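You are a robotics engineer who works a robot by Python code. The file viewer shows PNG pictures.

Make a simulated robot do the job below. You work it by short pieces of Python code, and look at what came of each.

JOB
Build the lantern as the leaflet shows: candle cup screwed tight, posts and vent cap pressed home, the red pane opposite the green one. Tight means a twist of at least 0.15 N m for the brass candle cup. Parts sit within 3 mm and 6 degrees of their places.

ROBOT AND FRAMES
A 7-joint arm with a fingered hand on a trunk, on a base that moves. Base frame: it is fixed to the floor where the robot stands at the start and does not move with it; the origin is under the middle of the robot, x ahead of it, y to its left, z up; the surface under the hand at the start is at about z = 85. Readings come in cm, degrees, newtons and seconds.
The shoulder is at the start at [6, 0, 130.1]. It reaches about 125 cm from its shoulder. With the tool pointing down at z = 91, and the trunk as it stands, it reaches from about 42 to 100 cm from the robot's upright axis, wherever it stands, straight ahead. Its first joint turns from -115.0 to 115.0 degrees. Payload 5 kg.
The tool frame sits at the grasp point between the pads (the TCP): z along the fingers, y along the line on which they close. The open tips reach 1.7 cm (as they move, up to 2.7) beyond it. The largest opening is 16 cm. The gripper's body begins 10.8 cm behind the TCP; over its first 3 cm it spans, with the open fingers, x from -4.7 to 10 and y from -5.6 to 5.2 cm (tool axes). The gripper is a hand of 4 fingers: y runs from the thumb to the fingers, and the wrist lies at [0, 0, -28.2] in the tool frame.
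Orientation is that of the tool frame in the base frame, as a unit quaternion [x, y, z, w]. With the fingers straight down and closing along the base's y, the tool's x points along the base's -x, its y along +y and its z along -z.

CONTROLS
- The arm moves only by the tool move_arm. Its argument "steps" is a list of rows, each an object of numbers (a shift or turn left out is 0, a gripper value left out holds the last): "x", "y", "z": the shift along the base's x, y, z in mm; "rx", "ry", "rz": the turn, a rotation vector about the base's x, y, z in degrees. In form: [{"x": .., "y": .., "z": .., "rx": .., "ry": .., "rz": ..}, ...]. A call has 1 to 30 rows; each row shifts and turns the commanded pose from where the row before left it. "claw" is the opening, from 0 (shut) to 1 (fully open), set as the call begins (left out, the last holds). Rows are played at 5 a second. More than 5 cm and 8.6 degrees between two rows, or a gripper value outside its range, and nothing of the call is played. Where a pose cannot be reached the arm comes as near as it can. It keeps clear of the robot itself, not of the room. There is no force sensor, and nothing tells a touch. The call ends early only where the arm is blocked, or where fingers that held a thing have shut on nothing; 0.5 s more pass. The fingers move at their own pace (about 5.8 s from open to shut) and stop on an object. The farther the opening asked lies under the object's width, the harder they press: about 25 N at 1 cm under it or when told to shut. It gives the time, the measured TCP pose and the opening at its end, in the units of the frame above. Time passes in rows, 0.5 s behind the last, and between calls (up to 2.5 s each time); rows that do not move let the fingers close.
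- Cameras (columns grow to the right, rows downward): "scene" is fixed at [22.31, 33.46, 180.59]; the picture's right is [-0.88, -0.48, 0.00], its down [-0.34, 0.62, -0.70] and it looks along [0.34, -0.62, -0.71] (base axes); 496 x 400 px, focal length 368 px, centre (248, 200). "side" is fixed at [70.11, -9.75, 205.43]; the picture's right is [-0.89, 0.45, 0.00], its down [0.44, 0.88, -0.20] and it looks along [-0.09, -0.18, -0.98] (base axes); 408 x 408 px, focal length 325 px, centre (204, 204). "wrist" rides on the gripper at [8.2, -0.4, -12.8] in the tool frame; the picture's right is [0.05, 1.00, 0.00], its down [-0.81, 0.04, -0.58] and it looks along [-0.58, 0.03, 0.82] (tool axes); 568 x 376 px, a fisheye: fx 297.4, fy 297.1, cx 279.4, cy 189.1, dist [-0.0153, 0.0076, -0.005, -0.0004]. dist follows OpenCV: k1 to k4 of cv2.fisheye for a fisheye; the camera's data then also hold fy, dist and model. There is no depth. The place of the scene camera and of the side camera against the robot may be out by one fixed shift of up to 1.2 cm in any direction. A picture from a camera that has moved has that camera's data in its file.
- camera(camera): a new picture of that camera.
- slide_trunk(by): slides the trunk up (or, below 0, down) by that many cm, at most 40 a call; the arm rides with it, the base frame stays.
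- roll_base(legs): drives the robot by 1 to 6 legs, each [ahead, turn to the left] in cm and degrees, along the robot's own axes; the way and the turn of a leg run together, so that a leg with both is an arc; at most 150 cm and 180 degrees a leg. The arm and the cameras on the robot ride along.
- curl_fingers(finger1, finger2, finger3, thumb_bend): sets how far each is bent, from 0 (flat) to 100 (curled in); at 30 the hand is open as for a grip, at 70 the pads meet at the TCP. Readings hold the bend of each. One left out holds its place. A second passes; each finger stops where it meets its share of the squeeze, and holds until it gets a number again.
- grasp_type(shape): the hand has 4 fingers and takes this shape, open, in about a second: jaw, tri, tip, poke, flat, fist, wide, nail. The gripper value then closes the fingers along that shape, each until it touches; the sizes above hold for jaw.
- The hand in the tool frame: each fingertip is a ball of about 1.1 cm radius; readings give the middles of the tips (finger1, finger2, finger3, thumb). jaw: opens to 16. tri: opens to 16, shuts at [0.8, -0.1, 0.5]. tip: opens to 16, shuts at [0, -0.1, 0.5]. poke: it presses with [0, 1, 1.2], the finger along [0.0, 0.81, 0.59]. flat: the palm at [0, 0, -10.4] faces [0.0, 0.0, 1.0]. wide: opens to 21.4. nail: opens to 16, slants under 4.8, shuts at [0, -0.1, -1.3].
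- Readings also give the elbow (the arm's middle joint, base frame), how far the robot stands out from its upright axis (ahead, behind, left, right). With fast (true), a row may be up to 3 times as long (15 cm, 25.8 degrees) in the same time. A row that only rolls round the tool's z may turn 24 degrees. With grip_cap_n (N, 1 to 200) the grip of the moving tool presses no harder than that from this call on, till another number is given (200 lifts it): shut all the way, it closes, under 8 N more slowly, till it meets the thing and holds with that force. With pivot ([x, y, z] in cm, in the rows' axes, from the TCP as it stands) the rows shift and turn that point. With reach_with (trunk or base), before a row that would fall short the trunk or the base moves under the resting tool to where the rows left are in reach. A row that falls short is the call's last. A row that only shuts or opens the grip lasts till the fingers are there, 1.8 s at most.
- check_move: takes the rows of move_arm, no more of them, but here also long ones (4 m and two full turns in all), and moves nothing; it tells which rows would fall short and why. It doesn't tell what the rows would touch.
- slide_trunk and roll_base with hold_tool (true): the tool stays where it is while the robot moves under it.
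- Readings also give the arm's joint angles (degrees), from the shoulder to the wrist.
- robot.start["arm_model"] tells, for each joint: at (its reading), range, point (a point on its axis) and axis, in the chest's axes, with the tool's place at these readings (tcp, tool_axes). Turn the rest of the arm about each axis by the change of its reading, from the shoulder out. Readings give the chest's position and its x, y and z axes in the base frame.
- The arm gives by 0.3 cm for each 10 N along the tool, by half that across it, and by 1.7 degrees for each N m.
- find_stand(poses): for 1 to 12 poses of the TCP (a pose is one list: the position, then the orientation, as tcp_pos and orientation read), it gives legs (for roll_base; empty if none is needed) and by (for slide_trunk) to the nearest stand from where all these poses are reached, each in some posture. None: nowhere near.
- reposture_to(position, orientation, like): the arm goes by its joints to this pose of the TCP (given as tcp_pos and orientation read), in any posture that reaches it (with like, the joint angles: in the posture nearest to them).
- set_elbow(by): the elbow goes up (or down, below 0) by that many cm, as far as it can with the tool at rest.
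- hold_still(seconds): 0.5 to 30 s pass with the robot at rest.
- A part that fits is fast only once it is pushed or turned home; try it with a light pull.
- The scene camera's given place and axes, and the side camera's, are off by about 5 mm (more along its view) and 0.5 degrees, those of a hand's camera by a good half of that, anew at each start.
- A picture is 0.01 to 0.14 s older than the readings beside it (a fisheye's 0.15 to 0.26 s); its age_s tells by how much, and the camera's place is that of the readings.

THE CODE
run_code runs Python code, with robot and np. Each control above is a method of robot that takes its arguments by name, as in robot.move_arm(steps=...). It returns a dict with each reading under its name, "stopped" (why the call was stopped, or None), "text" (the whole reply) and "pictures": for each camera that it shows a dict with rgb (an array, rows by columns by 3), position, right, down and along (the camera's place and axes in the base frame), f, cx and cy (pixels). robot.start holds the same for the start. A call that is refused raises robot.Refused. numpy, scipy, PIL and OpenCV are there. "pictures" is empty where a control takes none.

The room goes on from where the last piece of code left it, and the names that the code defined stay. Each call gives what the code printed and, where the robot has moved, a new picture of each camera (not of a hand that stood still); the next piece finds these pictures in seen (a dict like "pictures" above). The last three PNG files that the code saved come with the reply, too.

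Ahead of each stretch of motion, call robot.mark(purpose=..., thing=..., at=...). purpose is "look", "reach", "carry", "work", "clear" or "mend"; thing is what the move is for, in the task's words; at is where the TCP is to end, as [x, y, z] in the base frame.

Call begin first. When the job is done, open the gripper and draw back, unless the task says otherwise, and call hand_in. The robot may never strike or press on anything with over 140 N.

Request:
begin()

```text
The code runs in /workdir/runs/start0.
clock: 0.0
tcp_pos: [24.19, -52.43, 113.41]
orientation: [0.0, 1.0, -0.001, -0.001]
finger_gap: 16.01
shape: jaw
bend: [30.0, 30.0, 30.0, 30.0]
fingertips: [[2.99, 9.08, 0.8], [0.05, 8.92, 0.65], [-2.99, 8.97, 0.64], [-0.04, -9.21, 0.34]]
joint angles: [103.6, 26.1, 39.9, 119.7, -25.2, 42.1, -137.5]
elbow: [2.93, -25.03, 173.56]
trunk travel left (down, up): [-65.6, 33.4]
robot x, y, heading: [-0.14, -0.02, -0.2]
stands out: [31.1, 31.0, 35.0, 63.1]
chest position: [-0.03, -1.08, 130.19]
chest axes: [[1.0, 0.0, 0.0003], [0.0, 1.0, 0.0075], [-0.0003, -0.0075, 1.0]]
at 0 s; pictures: scene, wrist, side
```

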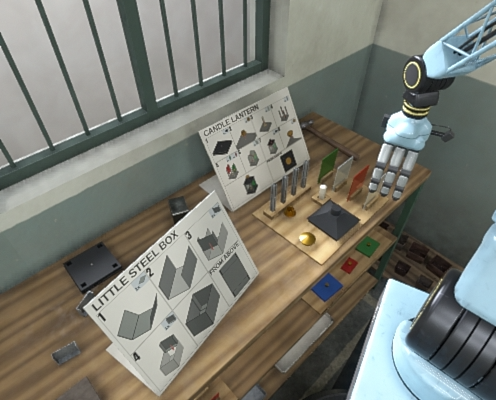

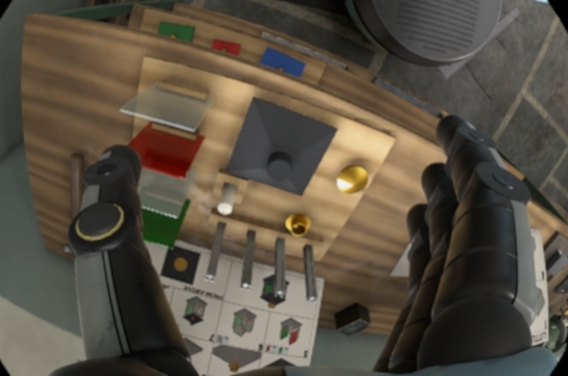

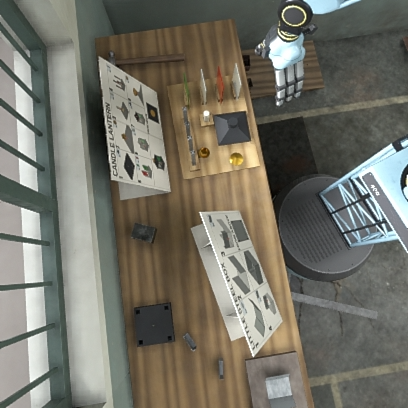

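```python
import cv2, os, json
from PIL import Image
print(os.getcwd())
S=robot.start
for k,v in S.items():
    if k not in ('pictures','text'): print(k, v)
for n,p in S['pictures'].items():
    print(n,{k:(v if k!='rgb' else v.shape) for k,v in p.items()})
def crop(p,x0,y0,x1,y1,s,name,rot=0):
    im=p['rgb'][y0:y1,x0:x1]
    im=cv2.resize(np.ascontiguousarray(im),None,fx=s,fy=s,interpolation=cv2.INTER_CUBIC)
    if rot: im=np.rot90(im,rot)
    Image.fromarray(im).save(name)
P=S['pictures']
crop(P['scene'],190,80,320,220,7,'a.png')
crop(P['side'],90,50,180,205,7,'b.png',rot=-1)
crop(P['wrist'],100,20,420,376,3,'c.png',rot=2)
```

```text
/workdir/runs/start0
stopped None
clock 0.0
tcp_pos [24.19, -52.43, 113.41]
orientation [0.0, 1.0, -0.001, -0.001]
finger_gap 16.01
shape jaw
bend [30.0, 30.0, 30.0, 30.0]
fingertips [[2.99, 9.08, 0.8], [0.05, 8.92, 0.65], [-2.99, 8.97, 0.64], [-0.04, -9.21, 0.34]]
joint angles [103.6, 26.1, 39.9, 119.7, -25.2, 42.1, -137.5]
elbow [2.93, -25.03, 173.56]
trunk travel left (down, up) [-65.6, 33.4]
robot x, y, heading [-0.14, -0.02, -0.2]
stands out [31.1, 31.0, 35.0, 63.1]
chest position [-0.03, -1.08, 130.19]
chest axes [[1.0, 0.0, 0.0003], [0.0, 1.0, 0.0075], [-0.0003, -0.0075, 1.0]]
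arm_model {'at': [103.56, 26.12, 39.91, 119.74, -25.23, 42.15, -137.52], 'range': [[-112.0, 112.0], [-18.0, 155.0], [-147.0, 147.0], [2.0, 147.0], [-164.0, 164.0], [-115.0, 115.0], [-172.0, 172.0]], 'point': [[6.03, 0.9, -10.09], [6.03, 0.97, -0.09], [4.49, -5.34, 13.4], [2.89, -23.61, 43.45], [10.17, -34.4, 35.29], [24.34, -50.23, 12.26], [24.33, -50.33, 5.26]], 'axis': [[-0.0003, -0.0075, -1.0], [0.9721, -0.2344, 0.0015], [-0.103, -0.4212, 0.9011], [0.8808, 0.3823, 0.2794], [0.4524, -0.5052, -0.7349], [0.7372, 0.6756, -0.0107], [-0.0014, -0.0143, -0.9999]], 'slides': [False, False, False, False, False, False, False], 'tcp': [24.3, -50.63, -15.91], 'tool_axes': [[-1.0, -0.0005, 0.0014], [-0.0005, 0.9999, -0.0143], [-0.0014, -0.0143, -0.9999]]}
scene {'position': array([ 22.31,  33.46, 180.59]), 'right': array([-0.8783, -0.4781,  0.    ]), 'down': array([-0.3399,  0.6245, -0.7032]), 'along': array([ 0.3362, -0.6176, -0.711 ]), 'f': 368.2, 'cx': 248.0, 'cy': 200.0, 'age_s': 0.038, 'rgb': (400, 496, 3)}
wrist {'position': array([ 15.97, -52.77, 126.57]), 'right': array([-0.0515,  0.9986,  0.0021]), 'down': array([0.8152, 0.0408, 0.5778]), 'along': array([ 0.5769,  0.0315, -0.8162]), 'f': 297.4, 'cx': 279.4, 'cy': 189.1, 'fy': 297.1, 'dist': array([-0.0153,  0.0076, -0.005 , -0.0004]), 'model': 'fisheye', 'age_s': 0.199, 'rgb': (376, 568, 3)}
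side {'position': array([ 70.11,  -9.75, 205.43]), 'right': array([-0.8931,  0.4499,  0.    ]), 'down': array([ 0.441 ,  0.8753, -0.1987]), 'along': array([-0.0894, -0.1774, -0.9801]), 'f': 324.9, 'cx': 204.0, 'cy': 204.0, 'age_s': 0.04, 'rgb': (408, 408, 3)}
at 0 s; pictures: a.png, b.png, c.png
```

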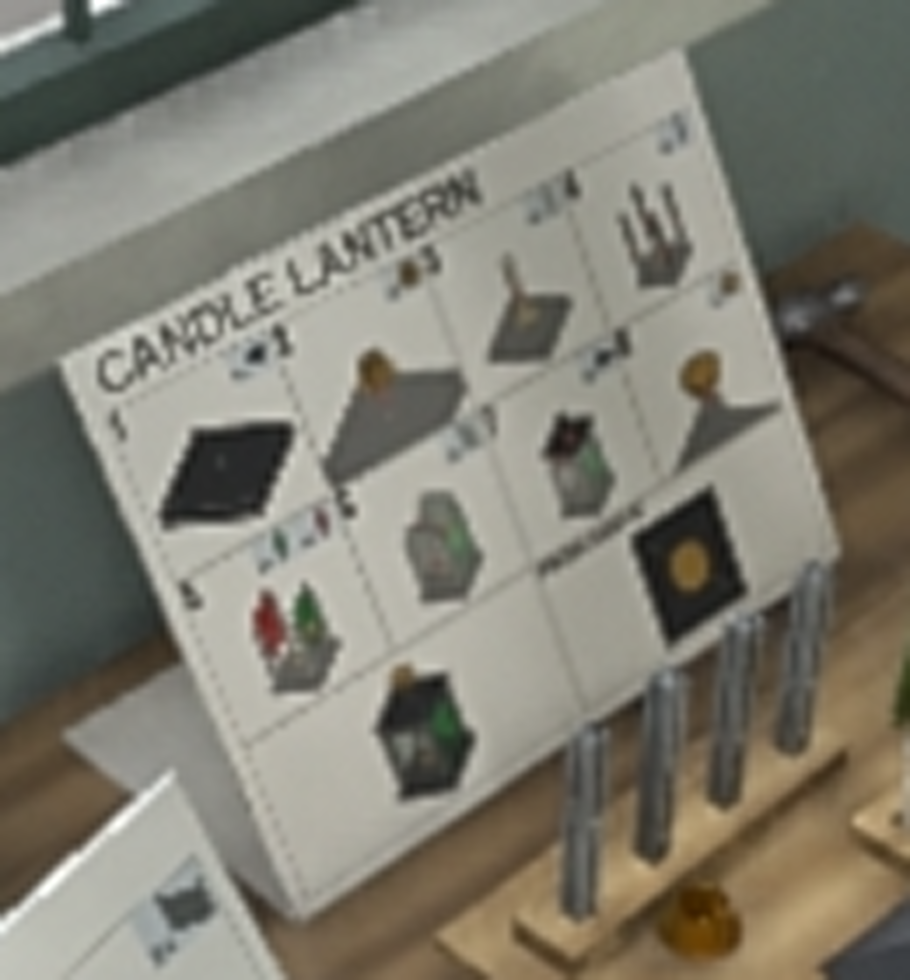

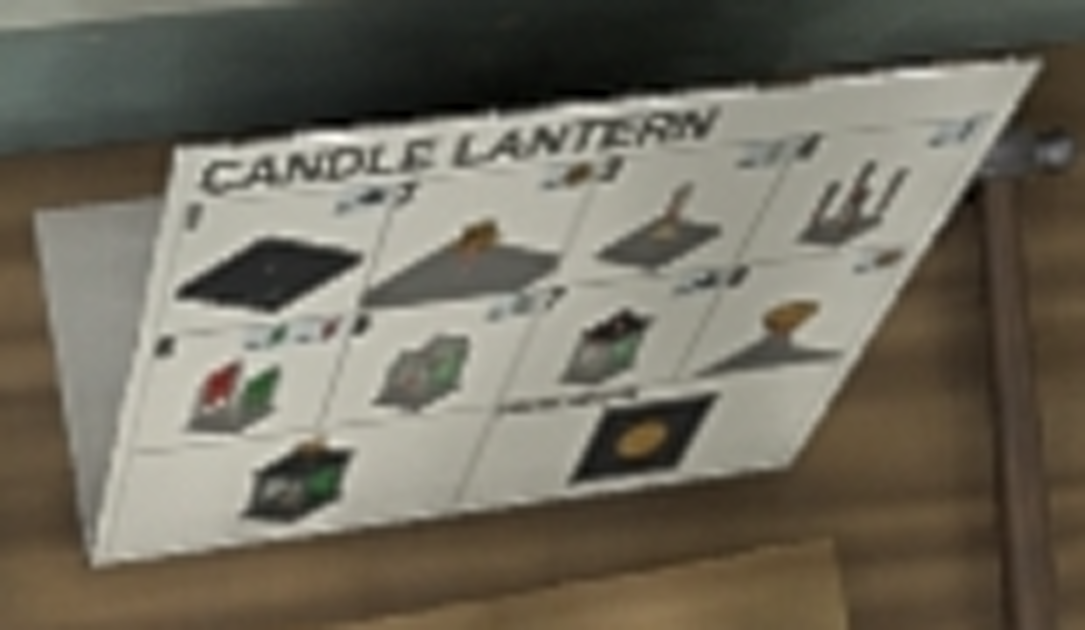

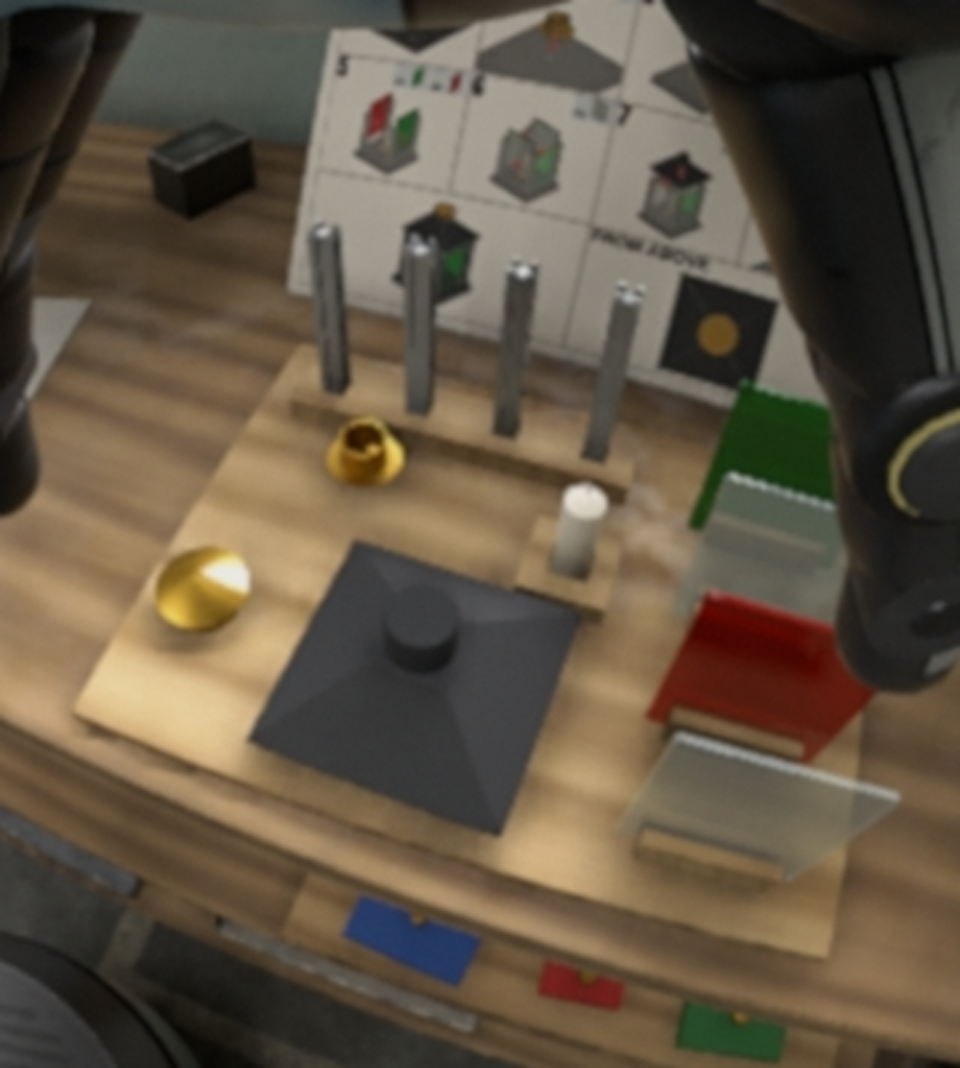

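```python
def avg(cam,n=8):
    acc=None
    for i in range(n):
        r=robot.camera(camera=cam); p=r['pictures'][cam]
        acc=p['rgb'].astype(np.float64) if acc is None else acc+p['rgb']
    q=dict(p); q['rgb']=np.clip(acc/n,0,255).round().astype(np.uint8); q['rgbf']=acc/n
    return q
A0={c:avg(c,8) for c in ('scene','side','wrist')}
r=robot.camera(camera='side'); print(r['text'])
crop(A0['scene'],0,0,496,400,2.5,'a.png')
crop(A0['side'],0,0,408,408,3,'b.png')
crop(A0['wrist'],0,0,568,376,2.2,'c.png',rot=2)
```

```text
taken
at 0 s; pictures: a.png, b.png, c.png
```

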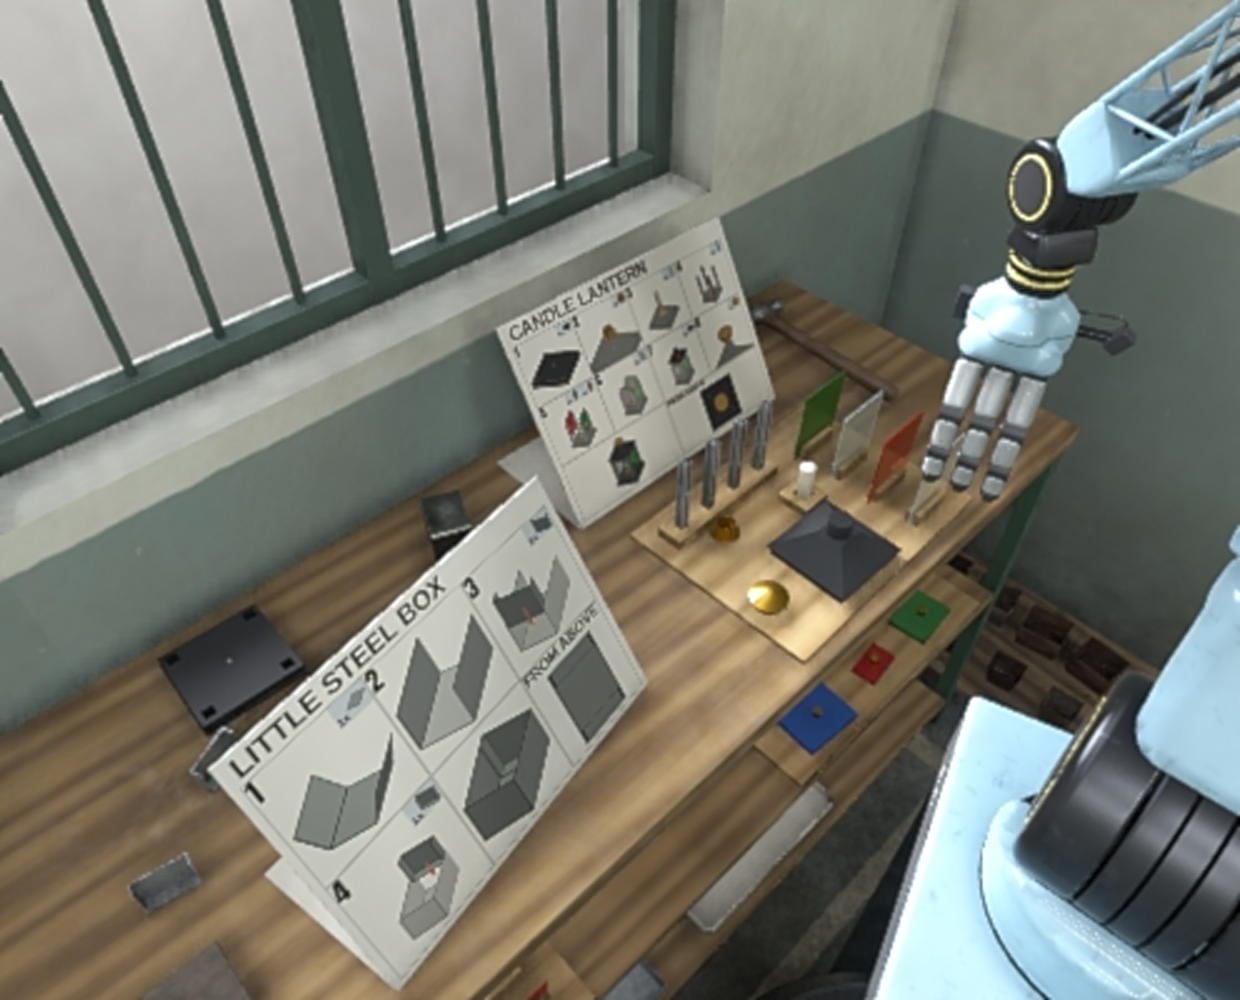

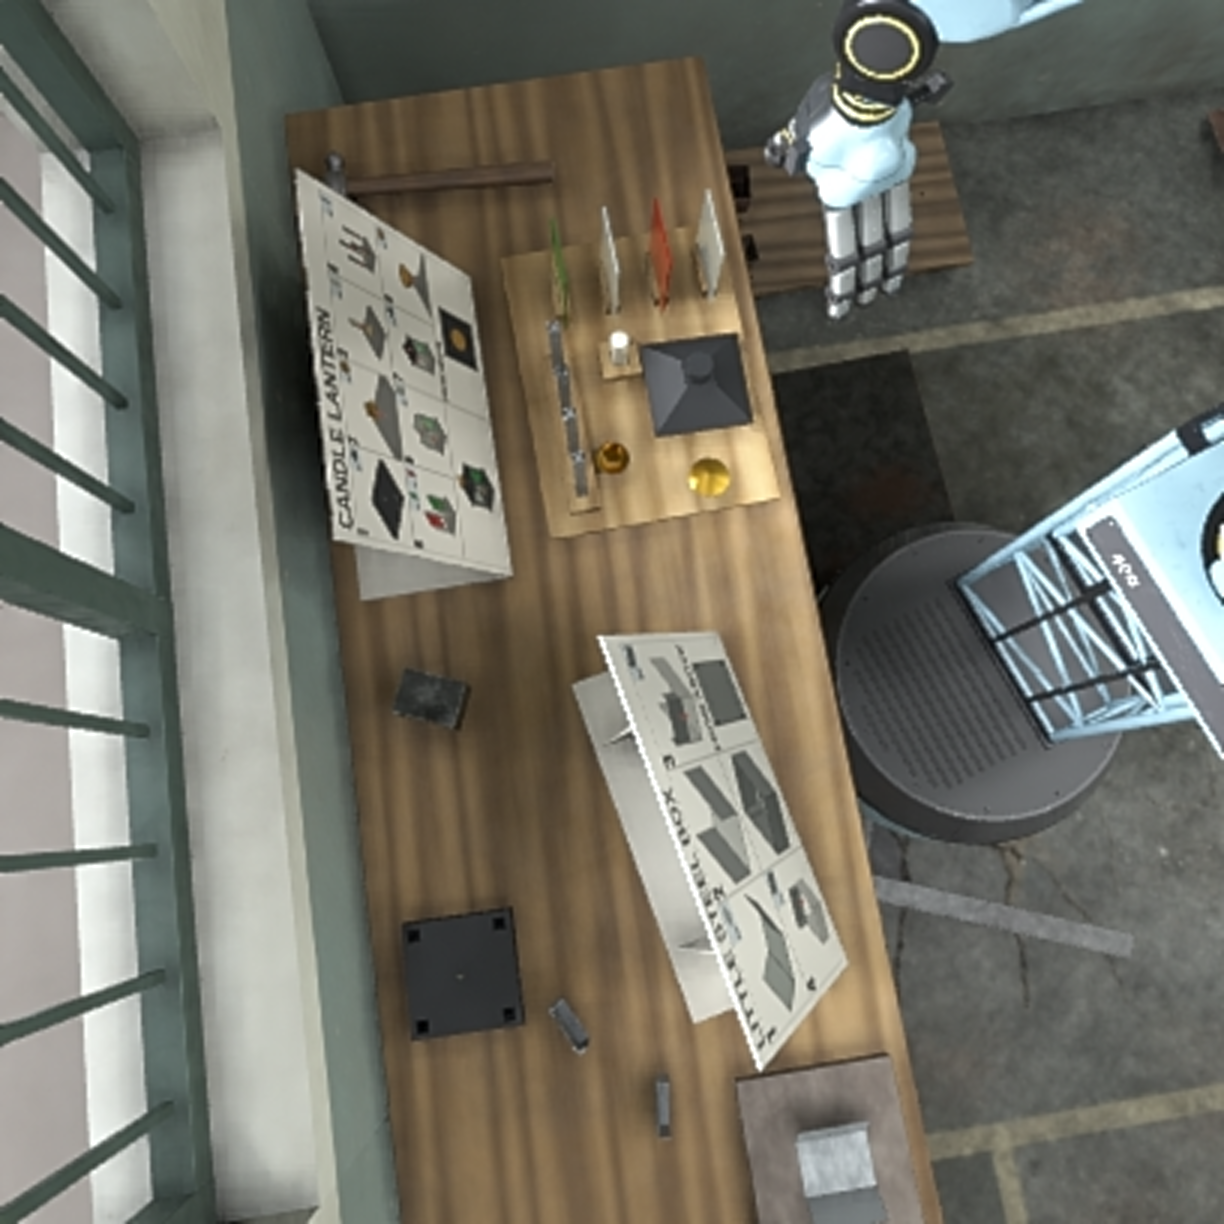

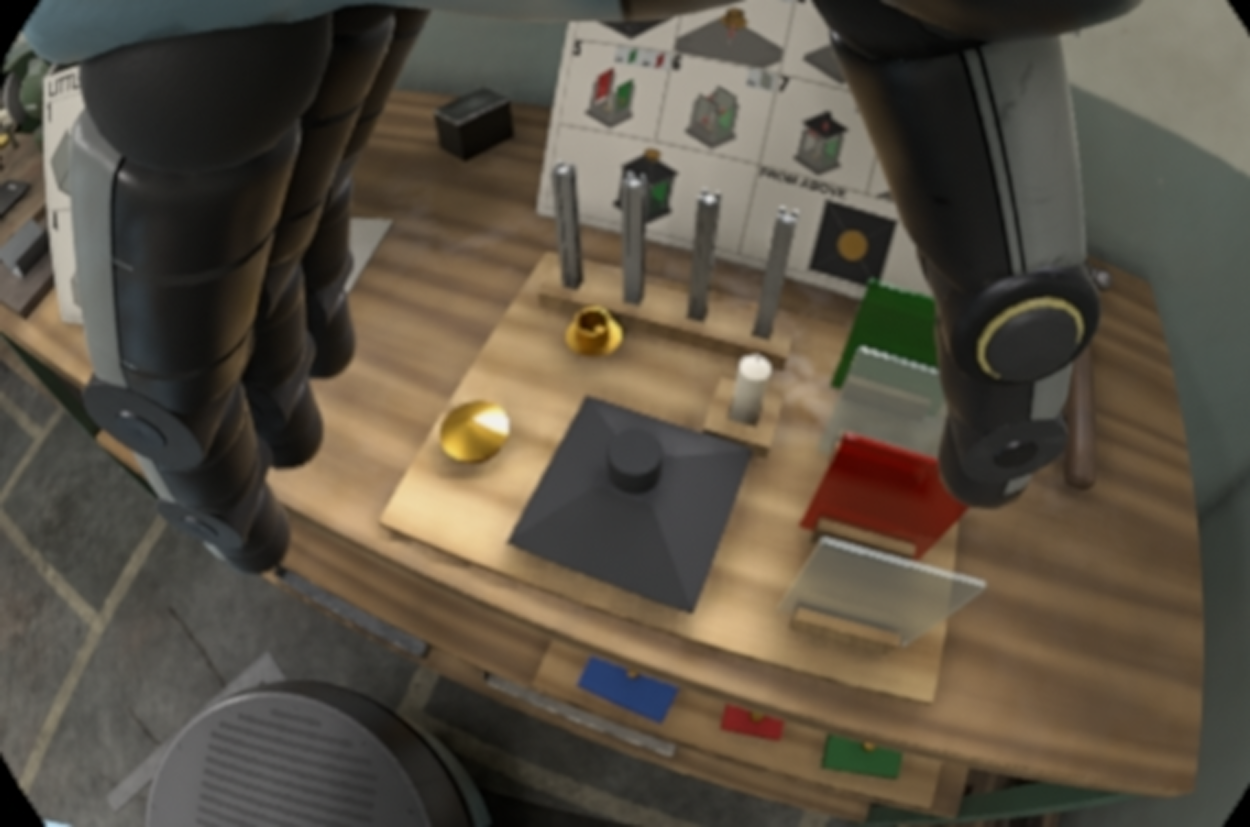

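```python
from scipy.spatial.transform import Rotation as Rot
from scipy.optimize import least_squares
from PIL import ImageDraw
def Rcam(p):
    M=np.array([p['right'],p['down'],p['along']],float).T
    U,_,Vt=np.linalg.svd(M); return U@Vt
def ray(p,u,v):
    if p.get('model')=='fisheye':
        x=(u-p['cx'])/p['f']; y=(v-p['cy'])/p['fy']; td=np.hypot(x,y); k=p['dist']; t=td
        for i in range(20):
            t=td/(1+k[0]*t**2+k[1]*t**4+k[2]*t**6+k[3]*t**8)
        d=np.array([x/td*np.sin(t),y/td*np.sin(t),np.cos(t)]) if td>1e-9 else np.array([0,0,1.])
    else:
        d=np.array([(u-p['cx'])/p['f'],(v-p['cy'])/p['f'],1.]); d/=np.linalg.norm(d)
    return np.array(p['position'],float),Rcam(p)@d
def proj(p,X):
    X=np.asarray(X,float); c=(X-np.array(p['position']))@Rcam(p)
    if p.get('model')=='fisheye':
        r=np.hypot(c[...,0],c[...,1])+1e-12; t=np.arctan2(r,c[...,2]); k=p['dist']
        td=t*(1+k[0]*t**2+k[1]*t**4+k[2]*t**6+k[3]*t**8)
        return np.stack([p['cx']+p['f']*td*c[...,0]/r,p['cy']+p['fy']*td*c[...,1]/r],-1)
    return np.stack([p['cx']+p['f']*c[...,0]/c[...,2],p['cy']+p['f']*c[...,1]/c[...,2]],-1)
def onz(p,u,v,z):
    o,d=ray(p,u,v); return o+d*(z-o[2])/d[2]
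def tri(obs):
    A=np.zeros((3,3));b=np.zeros(3);rs=[]
    for p,u,v in obs:
        o,d=ray(p,u,v); M=np.eye(3)-np.outer(d,d); A+=M; b+=M@o; rs.append((o,M))
    X=np.linalg.solve(A,b); return X.round(2),[round(float(np.linalg.norm(M@(X-o))),2) for o,M in rs]
def gcrop(p,x0,y0,x1,y1,s,name,step=10,gamma=1.0,pts=None,lines=None):
    src=p['rgbf'] if 'rgbf' in p else p['rgb'].astype(float)
    im=(np.clip(src[y0:y1,x0:x1]/255.,0,1)**gamma*255).astype(np.float32)
    im=np.clip(cv2.resize(im,None,fx=s,fy=s,interpolation=cv2.INTER_CUBIC),0,255).astype(np.uint8)
    I=Image.fromarray(im); D=ImageDraw.Draw(I)
    T=lambda u,v:((u-x0+.5)*s,(v-y0+.5)*s)
    for x in range((x0//step+1)*step,x1,step):
        D.line([(T(x,0)[0],0),(T(x,0)[0],8)],fill=(255,255,0)); D.text((T(x,0)[0]+2,8),str(x),fill=(255,255,0))
        for y in range((y0//step+1)*step,y1,step):
            a,b=T(x,y); D.point([(a,b),(a+1,b),(a,b+1),(a-1,b),(a,b-1)],fill=(0,255,255))
    for y in range((y0//step+1)*step,y1,step):
        D.line([(0,T(0,y)[1]),(8,T(0,y)[1])],fill=(255,255,0)); D.text((10,T(0,y)[1]-5),str(y),fill=(255,255,0))
    if pts is not None:
        for X in pts:
            a,b=T(*proj(p,X)); D.ellipse([a-2,b-2,a+2,b+2],outline=(255,0,255))
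    if lines is not None:
        for L in lines:
            L=np.asarray(L,float); Q=np.concatenate([np.linspace(L[i],L[i+1],8) for i in range(len(L)-1)])
            D.line([T(*q) for q in proj(p,Q)],fill=(255,0,255))
    if name: I.save(name)
    return I
gcrop(A0['side'],125,295,205,360,14,'a.png',gamma=.6)
gcrop(A0['scene'],55,235,135,320,12,'b.png',gamma=.6)
gcrop(A0['scene'],245,140,395,275,8,'c.png')
```

```text
at 0 s; pictures: a.png, b.png, c.png
```

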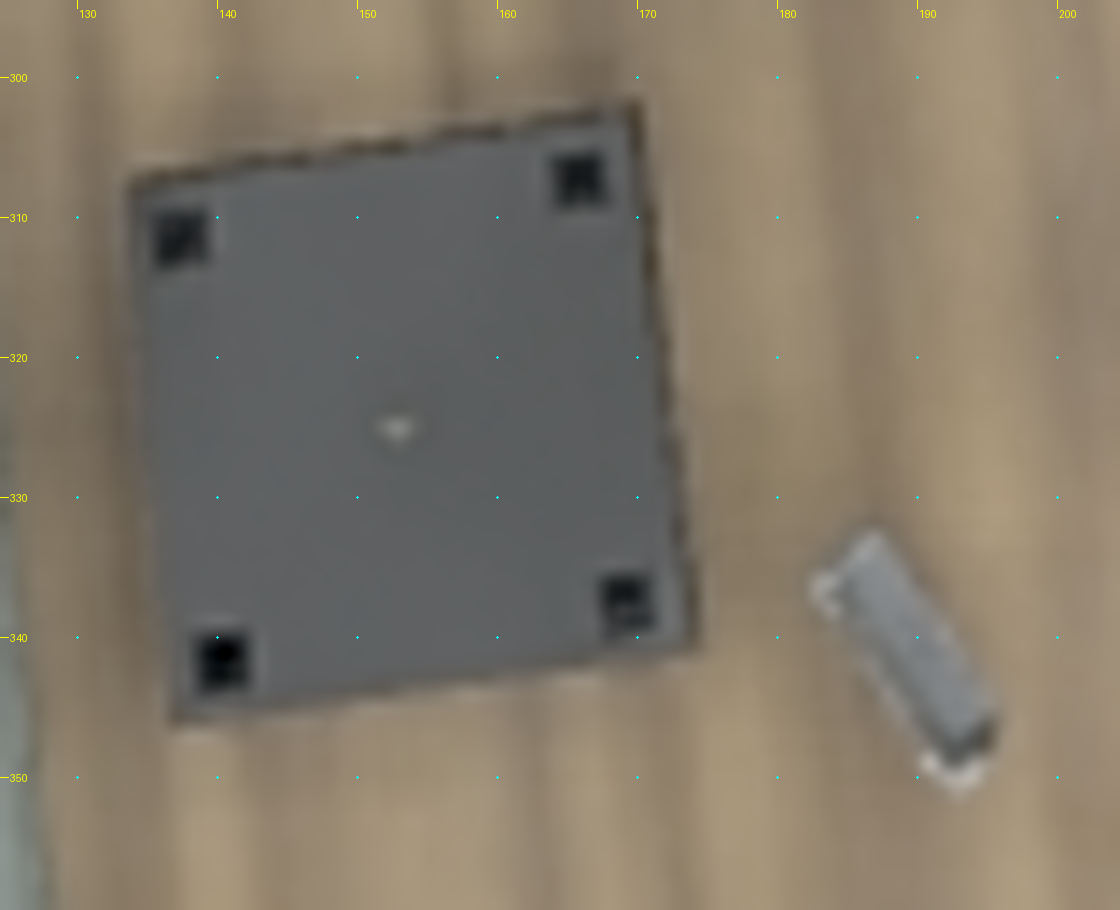

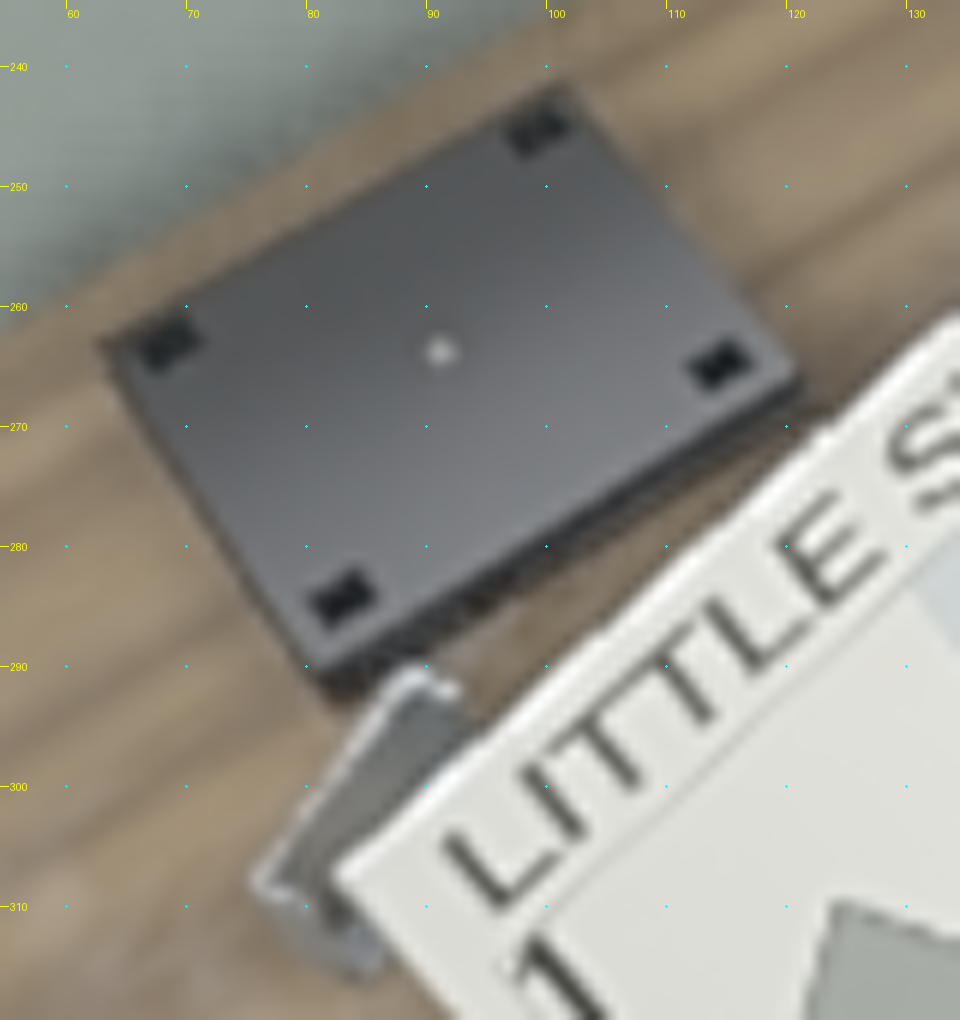

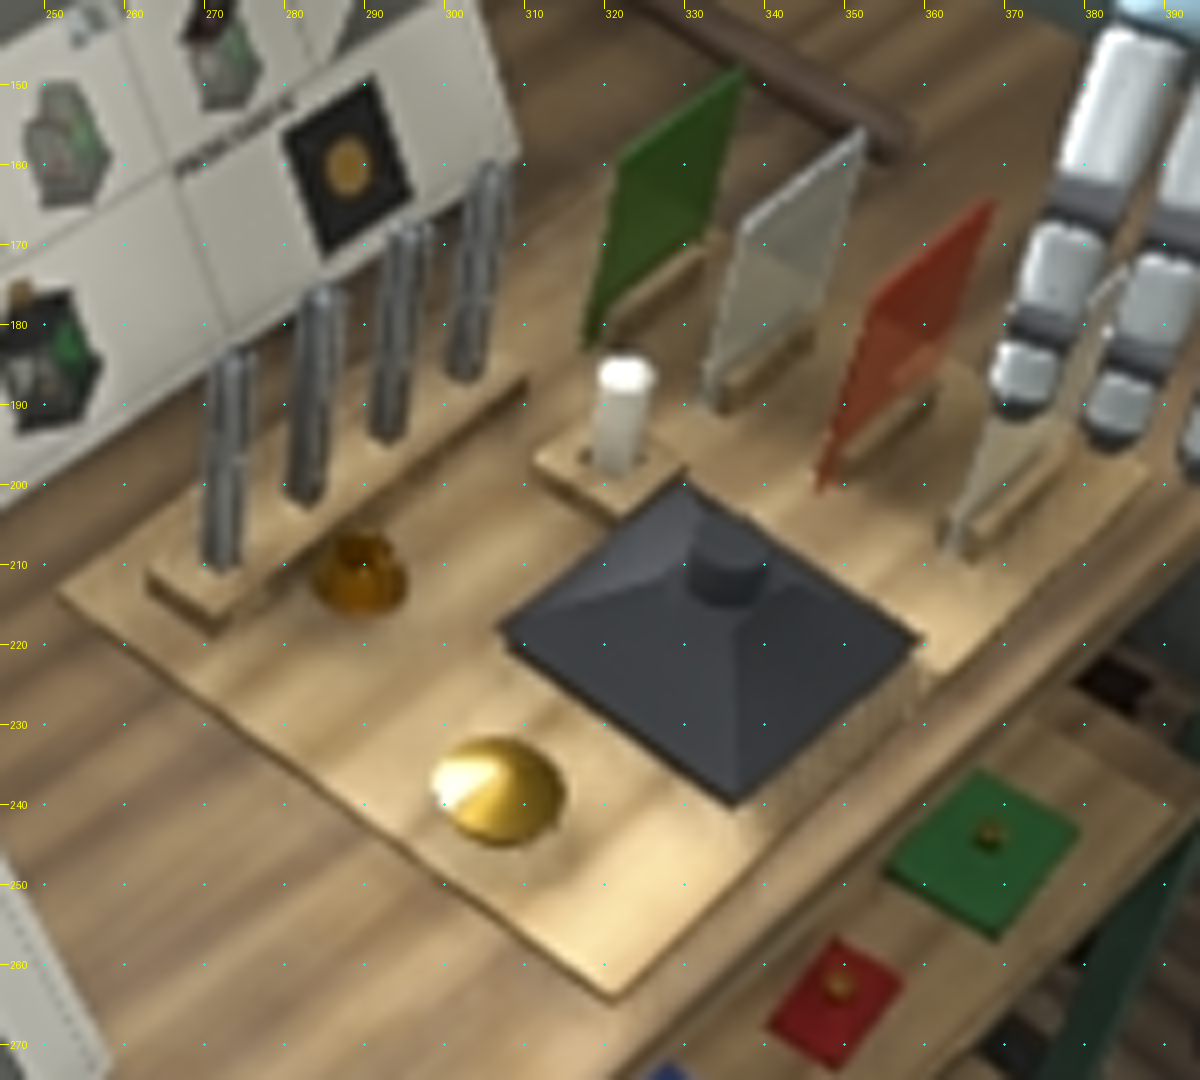

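```python
gcrop(A0['side'],160,55,270,185,9,'a.png')
gcrop(A0['wrist'],190,150,400,315,6,'b.png')
gcrop(A0['wrist'],110,50,350,260,5,'c.png')
```

```text
at 0 s; pictures: a.png, b.png, c.png
```

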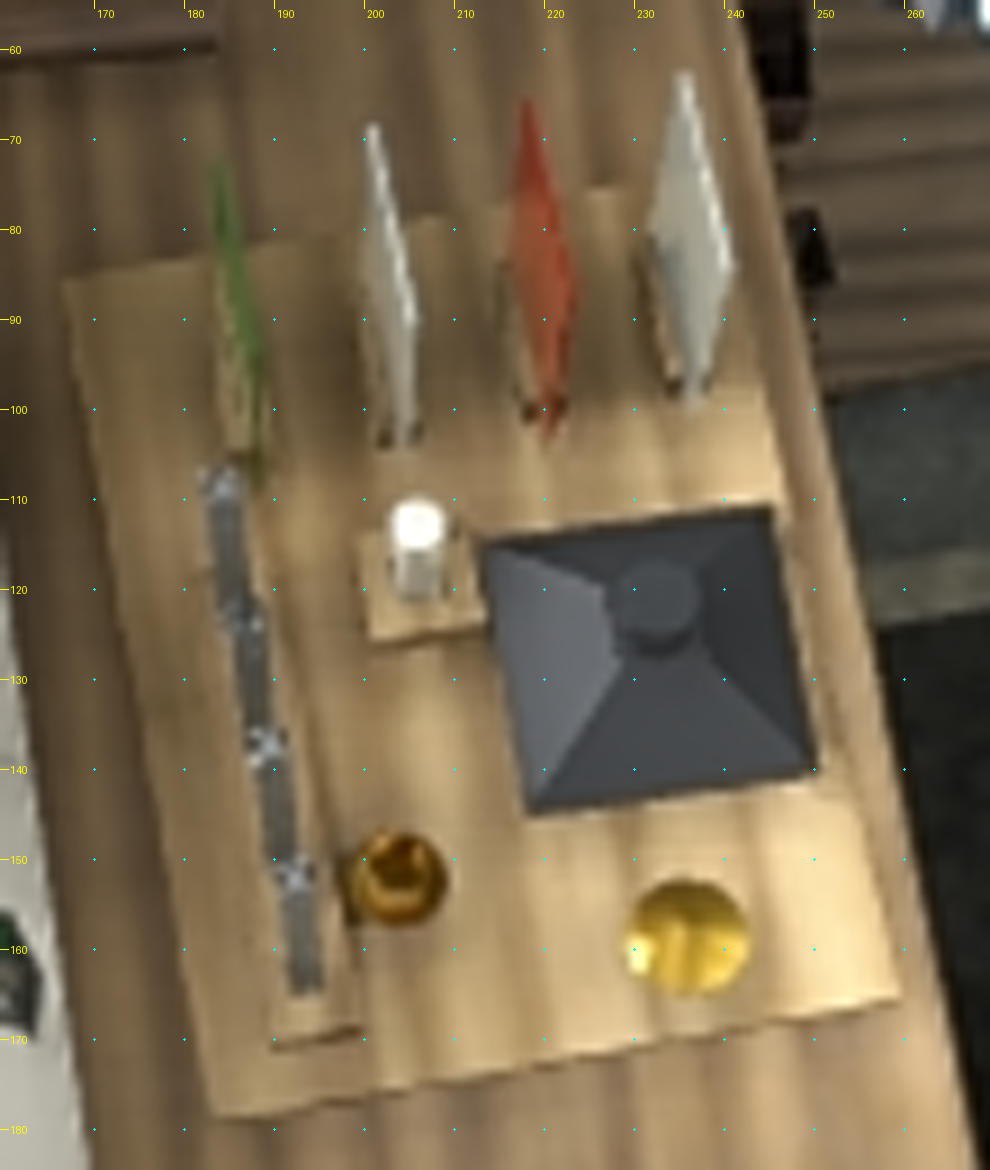

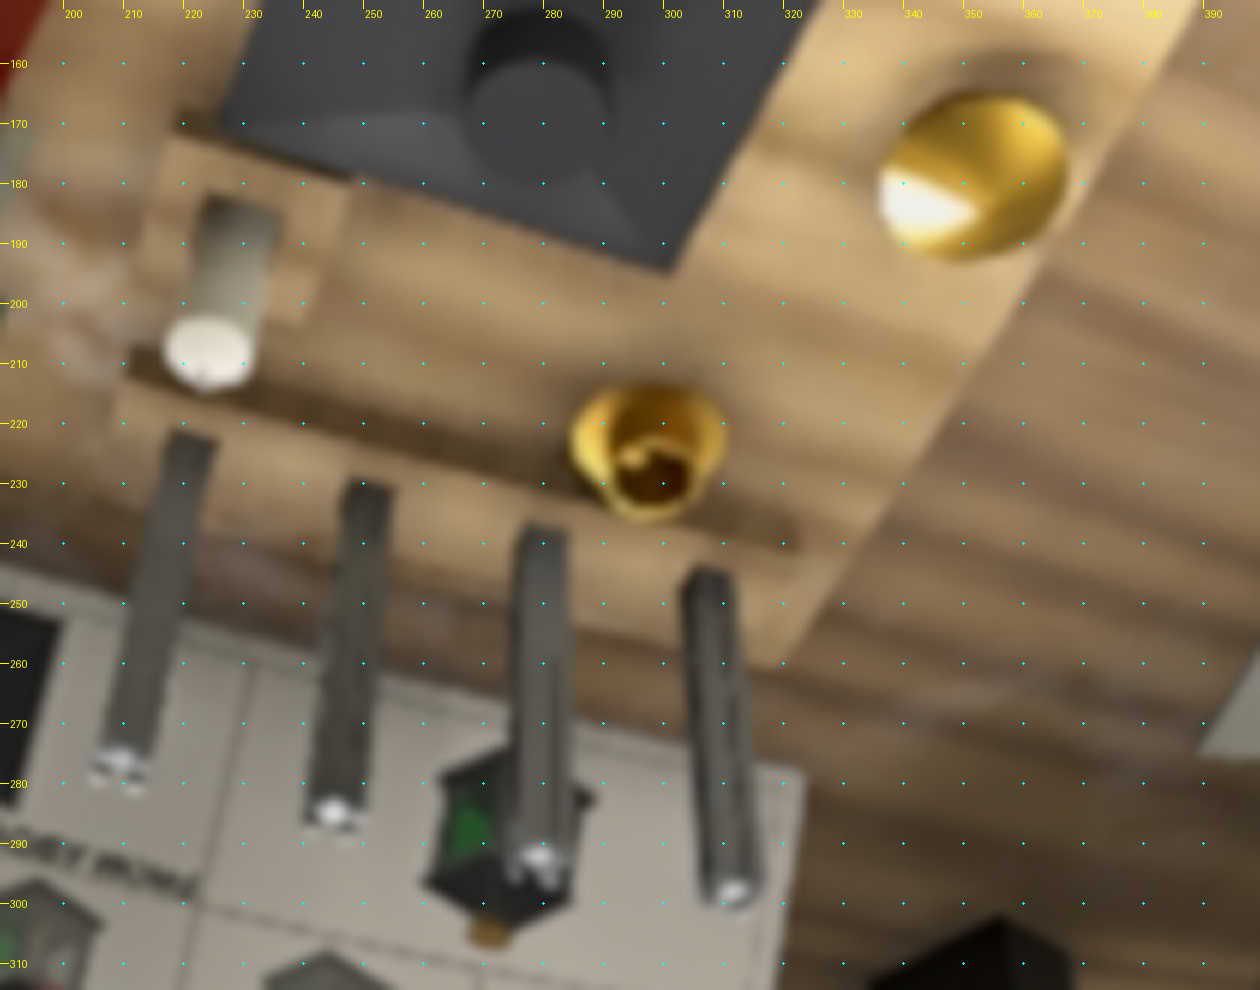

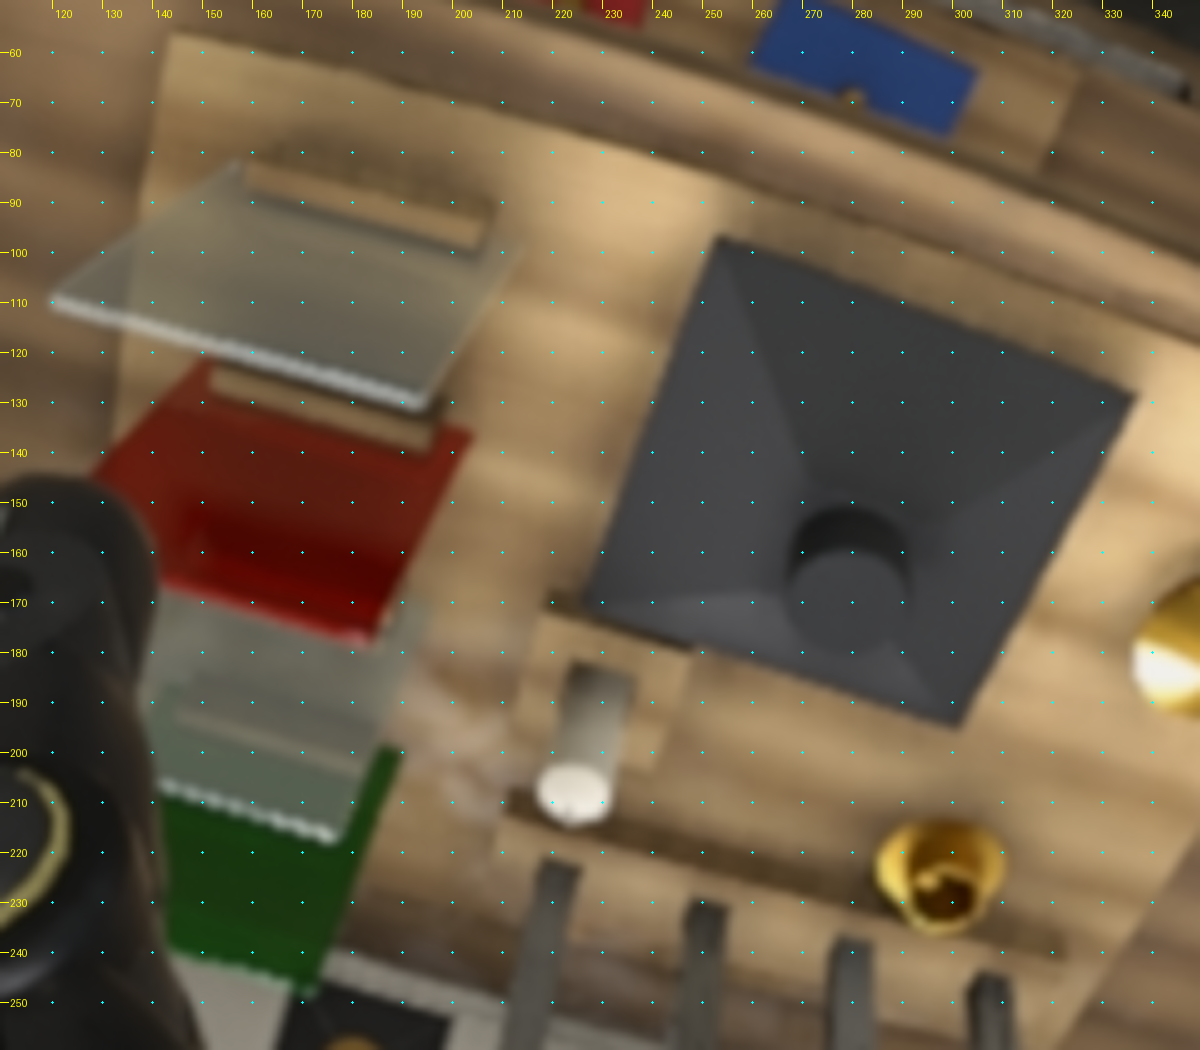

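```python
sc,sd,w0=A0['scene'],A0['side'],A0['wrist']
F={ # scene, side, wrist
'trayBL':((251.75,213.6),(183.2,178.5),None),
'trayFL':((320.9,264.1),(259.4,165.3),None),
'trayFR':((388,197.9),None,(143.5,56.5)),
'roofBL':((306.6,217.9),(218.1,144.8),(301.5,195.1)),
'roofFL':((336.1,239.9),(250.4,140.2),(337.1,128.7)),
'roofFR':((359.75,219.1),(245.3,110.6),(253.1,96.5)),
'roofBR':((329.9,199.4),(212.9,114.5),(225.9,170.5)),
'chim':((335.5,207.9),(232.8,120.9),(279,169.8)),
'candle':((322.6,186.1),(205.9,112.5),(224.3,208.2)),
'p1':((273.6,184.1),(192.3,151.8),(311.7,297.8)),
'p2':((284.9,176.1),(189.2,137.3),(279.2,292.3)),
'p3':((295.75,168.6),(186.5,123.2),(245,284.8)),
'p4':((305.9,161),(184.2,108.4),(209.7,276.3)),
'cap':((307.4,236.6),(236.1,157.6),(352.8,185)),
'cup':((289.75,208.4),(204.2,150.3),(298,229.5)),
'gL':((322.25,158.9),None,(172.5,247.9)),
'gR':((337.25,147.75),(183.6,72.5),None),
'c1L':((337.4,167.5),(205.3,90.3),(176.9,216.7)),
'c1R':((352.4,155.9),(200.8,68.5),None),
'rL':((353.6,176.6),(223,87.3),(184.5,177.7)),
'rR':((368.6,164.6),(218.1,65.5),None),
'c2L':(None,(240.6,84.3),(194.5,130.3)),
'c2R':(None,(235.5,62.6),(119.5,109.3)),
'stud':((91.2,263.8),(152.8,325.1),None),
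'h1':((99.1,245.2),(137.4,311.5),None),
'h2':((114.5,264.9),(165.9,307.3),None),
'h3':((83.0,284.3),(169.2,337.5),None),
'h4':((68.5,263.0),(140.4,341.7),None),
}
for k,v in F.items():
    print(k,tri([(p,*q) for p,q in zip((sc,sd,w0),v) if q]))
print('table corners',onz(sd,95,38,85),onz(sd,234,19,85),onz(sd,133,407,85),onz(sd,313,407,85))
```

```text
trayBL (array([ 62.18, -43.31,  86.64]), [0.41, 0.41])
trayFL (array([ 33.75, -35.05,  86.37]), [0.32, 0.32])
trayFR (array([ 22.44, -70.64,  88.74]), [0.44, 0.44])
roofBL (array([ 44.23, -48.31,  88.74]), [0.25, 0.66, 0.73])
roofFL (array([ 32.42, -44.32,  88.77]), [0.38, 0.75, 0.69])
roofFR (array([ 28.4 , -56.08,  88.93]), [0.29, 0.59, 0.72])
roofBR (array([ 40.35, -60.32,  88.6 ]), [0.29, 0.67, 0.84])
chim (array([ 36.39, -52.3 ,  94.02]), [0.29, 0.73, 0.69])
candle (array([ 43.68, -59.99,  93.69]), [0.36, 0.64, 0.86])
p1 (array([ 55.97, -46.14, 100.43]), [0.44, 0.59, 0.81])
p2 (array([ 54.53, -51.37, 100.38]), [0.35, 0.57, 0.79])
p3 (array([ 53.03, -56.59, 100.26]), [0.33, 0.5, 0.76])
p4 (array([ 51.44, -61.84, 100.34]), [0.39, 0.57, 0.82])
cap (array([ 40.87, -40.49,  89.73]), [0.31, 0.6, 0.41])
cup (array([ 50.37, -48.28,  90.21]), [0.38, 0.58, 0.65])
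gL (array([ 47.33, -66.89,  98.9 ]), [0.62, 0.62])
gR (array([ 45.12, -75.79,  99.35]), [0.02, 0.02])
c1L (array([ 41.26, -65.48,  98.86]), [0.37, 0.6, 0.87])
c1R (array([ 38.86, -74.5 ,  99.  ]), [0.15, 0.15])
rL (array([ 35.01, -63.52,  99.  ]), [0.31, 0.67, 0.9])
rR (array([ 32.55, -72.95,  98.66]), [0.15, 0.15])
c2L (array([ 28.71, -61.61,  99.06]), [0.76, 0.76])
c2R (array([ 26.21, -70.56,  98.37]), [0.74, 0.74])
stud (array([94.36, -0.77, 88.1 ]), [0.38, 0.38])
h1 (array([97.26, -7.15, 88.19]), [0.46, 0.46])
h2 (array([87.93, -3.96, 87.99]), [0.48, 0.48])
h3 (array([91.14,  5.47, 88.05]), [0.49, 0.49])
h4 (array([100.41,   2.26,  88.22]), [0.49, 0.49])
table corners [  68.04393675 -116.06055515   85.        ] [ 11.35865176 -97.85705792  85.        ] [111.6942462  19.8213033  85.       ] [57.73128555 47.00761547 85.        ]
at 0 s; pictures: none, as the robot has not moved
```

```python
TH=np.radians(-18.0); U=np.array([np.cos(TH),np.sin(TH),0]); V=np.array([-np.sin(TH),np.cos(TH),0]); Z=np.array([0,0,1.])
uv=lambda X:np.array([np.dot(X,U),np.dot(X,V),X[2]]).round(2)
W=lambda u,v,z:u*U+v*V+z*Z
def s2(a,b): return (sc,a[0]/2.5-.5,a[1]/2.5-.5),(sd,b[0]/3-.5,b[1]/3-.5)
for n,a,b in [('lantern leaflet TL',(497,327),(333,540)),('TR',(719,219),(296,170)),('BL',(582,528),(512,576)),('BR',(775,397),(470,277)),
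 ('steel TL',(209,768),(761,1068)),('steel TR',(535,477),(598,637)),('steel BL',(399,989),(848,964)),('steel BR',(648,686),(718,633)),
 ('table far corner',(783,281),(285,115)),('table near corner',(1078,430),(702,57)),('sill corner',(710,190),(219,125)),('sill back corner',(670,174),(142,143))]:
    X,e=tri(s2(a,b)); print(n,X,uv(X),e)
def quat(psi):  # tool down, turned by psi about z
    return (Rot.from_euler('z',psi,degrees=True)*Rot.from_quat([0,1,0,0])).as_quat()
poses=[[100.4,2.3,99,*quat(-18)],[100.4,2.3,114,*quat(-18)],[99,-2.4,112,*quat(-108)],[94.3,-.8,89,*quat(70)],[94.3,-.8,89,*quat(-120)],[27.5,-66,97,*quat(-108)],[40.9,-40.5,88,*quat(-18)]]
r=robot.find_stand(poses=[[float(x) for x in p] for p in poses]); print(r['text'])
gcrop(sd,0,0,180,408,3,'a.png',step=20)
gcrop(sc,0,40,330,320,3.6,'b.png',step=20)
```

```text
lantern leaflet TL [ 83.11 -45.42 112.8 ] [ 93.08 -17.51 112.8 ] [0.16, 0.16]
TR [ 70.25 -85.42 112.15] [ 93.21 -59.53 112.15] [0.06, 0.06]
BL [ 68.7  -40.96  86.93] [ 77.99 -17.73  86.93] [0.31, 0.31]
BR [ 55.95 -80.44  87.14] [ 78.07 -59.21  87.14] [0.18, 0.18]
steel TL [ 68.78  16.54 112.66] [ 60.3   36.98 112.66] [0.53, 0.53]
steel TR [ 64.26 -24.95 112.29] [ 68.82  -3.87 112.29] [0.35, 0.35]
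steel BL [53.92 18.31 86.72] [45.62 34.08 86.72] [0.42, 0.42]
steel BR [ 48.99 -23.04  85.98] [53.71 -6.77 85.98] [0.38, 0.38]
table far corner [  68.29 -115.55   85.65] [100.65 -88.79  85.65] [0.11, 0.11]
table near corner [ 11.58 -98.02  85.1 ] [ 41.3  -89.64  85.1 ] [0.1, 0.1]
sill corner [ 75.74 -94.68 111.47] [101.29 -66.64 111.47] [0.26, 0.26]
sill back corner [ 83.99 -96.71 111.28] [109.76 -66.02 111.28] [0.1, 0.1]
legs: [[0.0, 56.3], [27.04, 0.0], [0.0, -56.3]]
by: 0.0
at 0 s; pictures: scene, wrist, side, a.png, b.png
```

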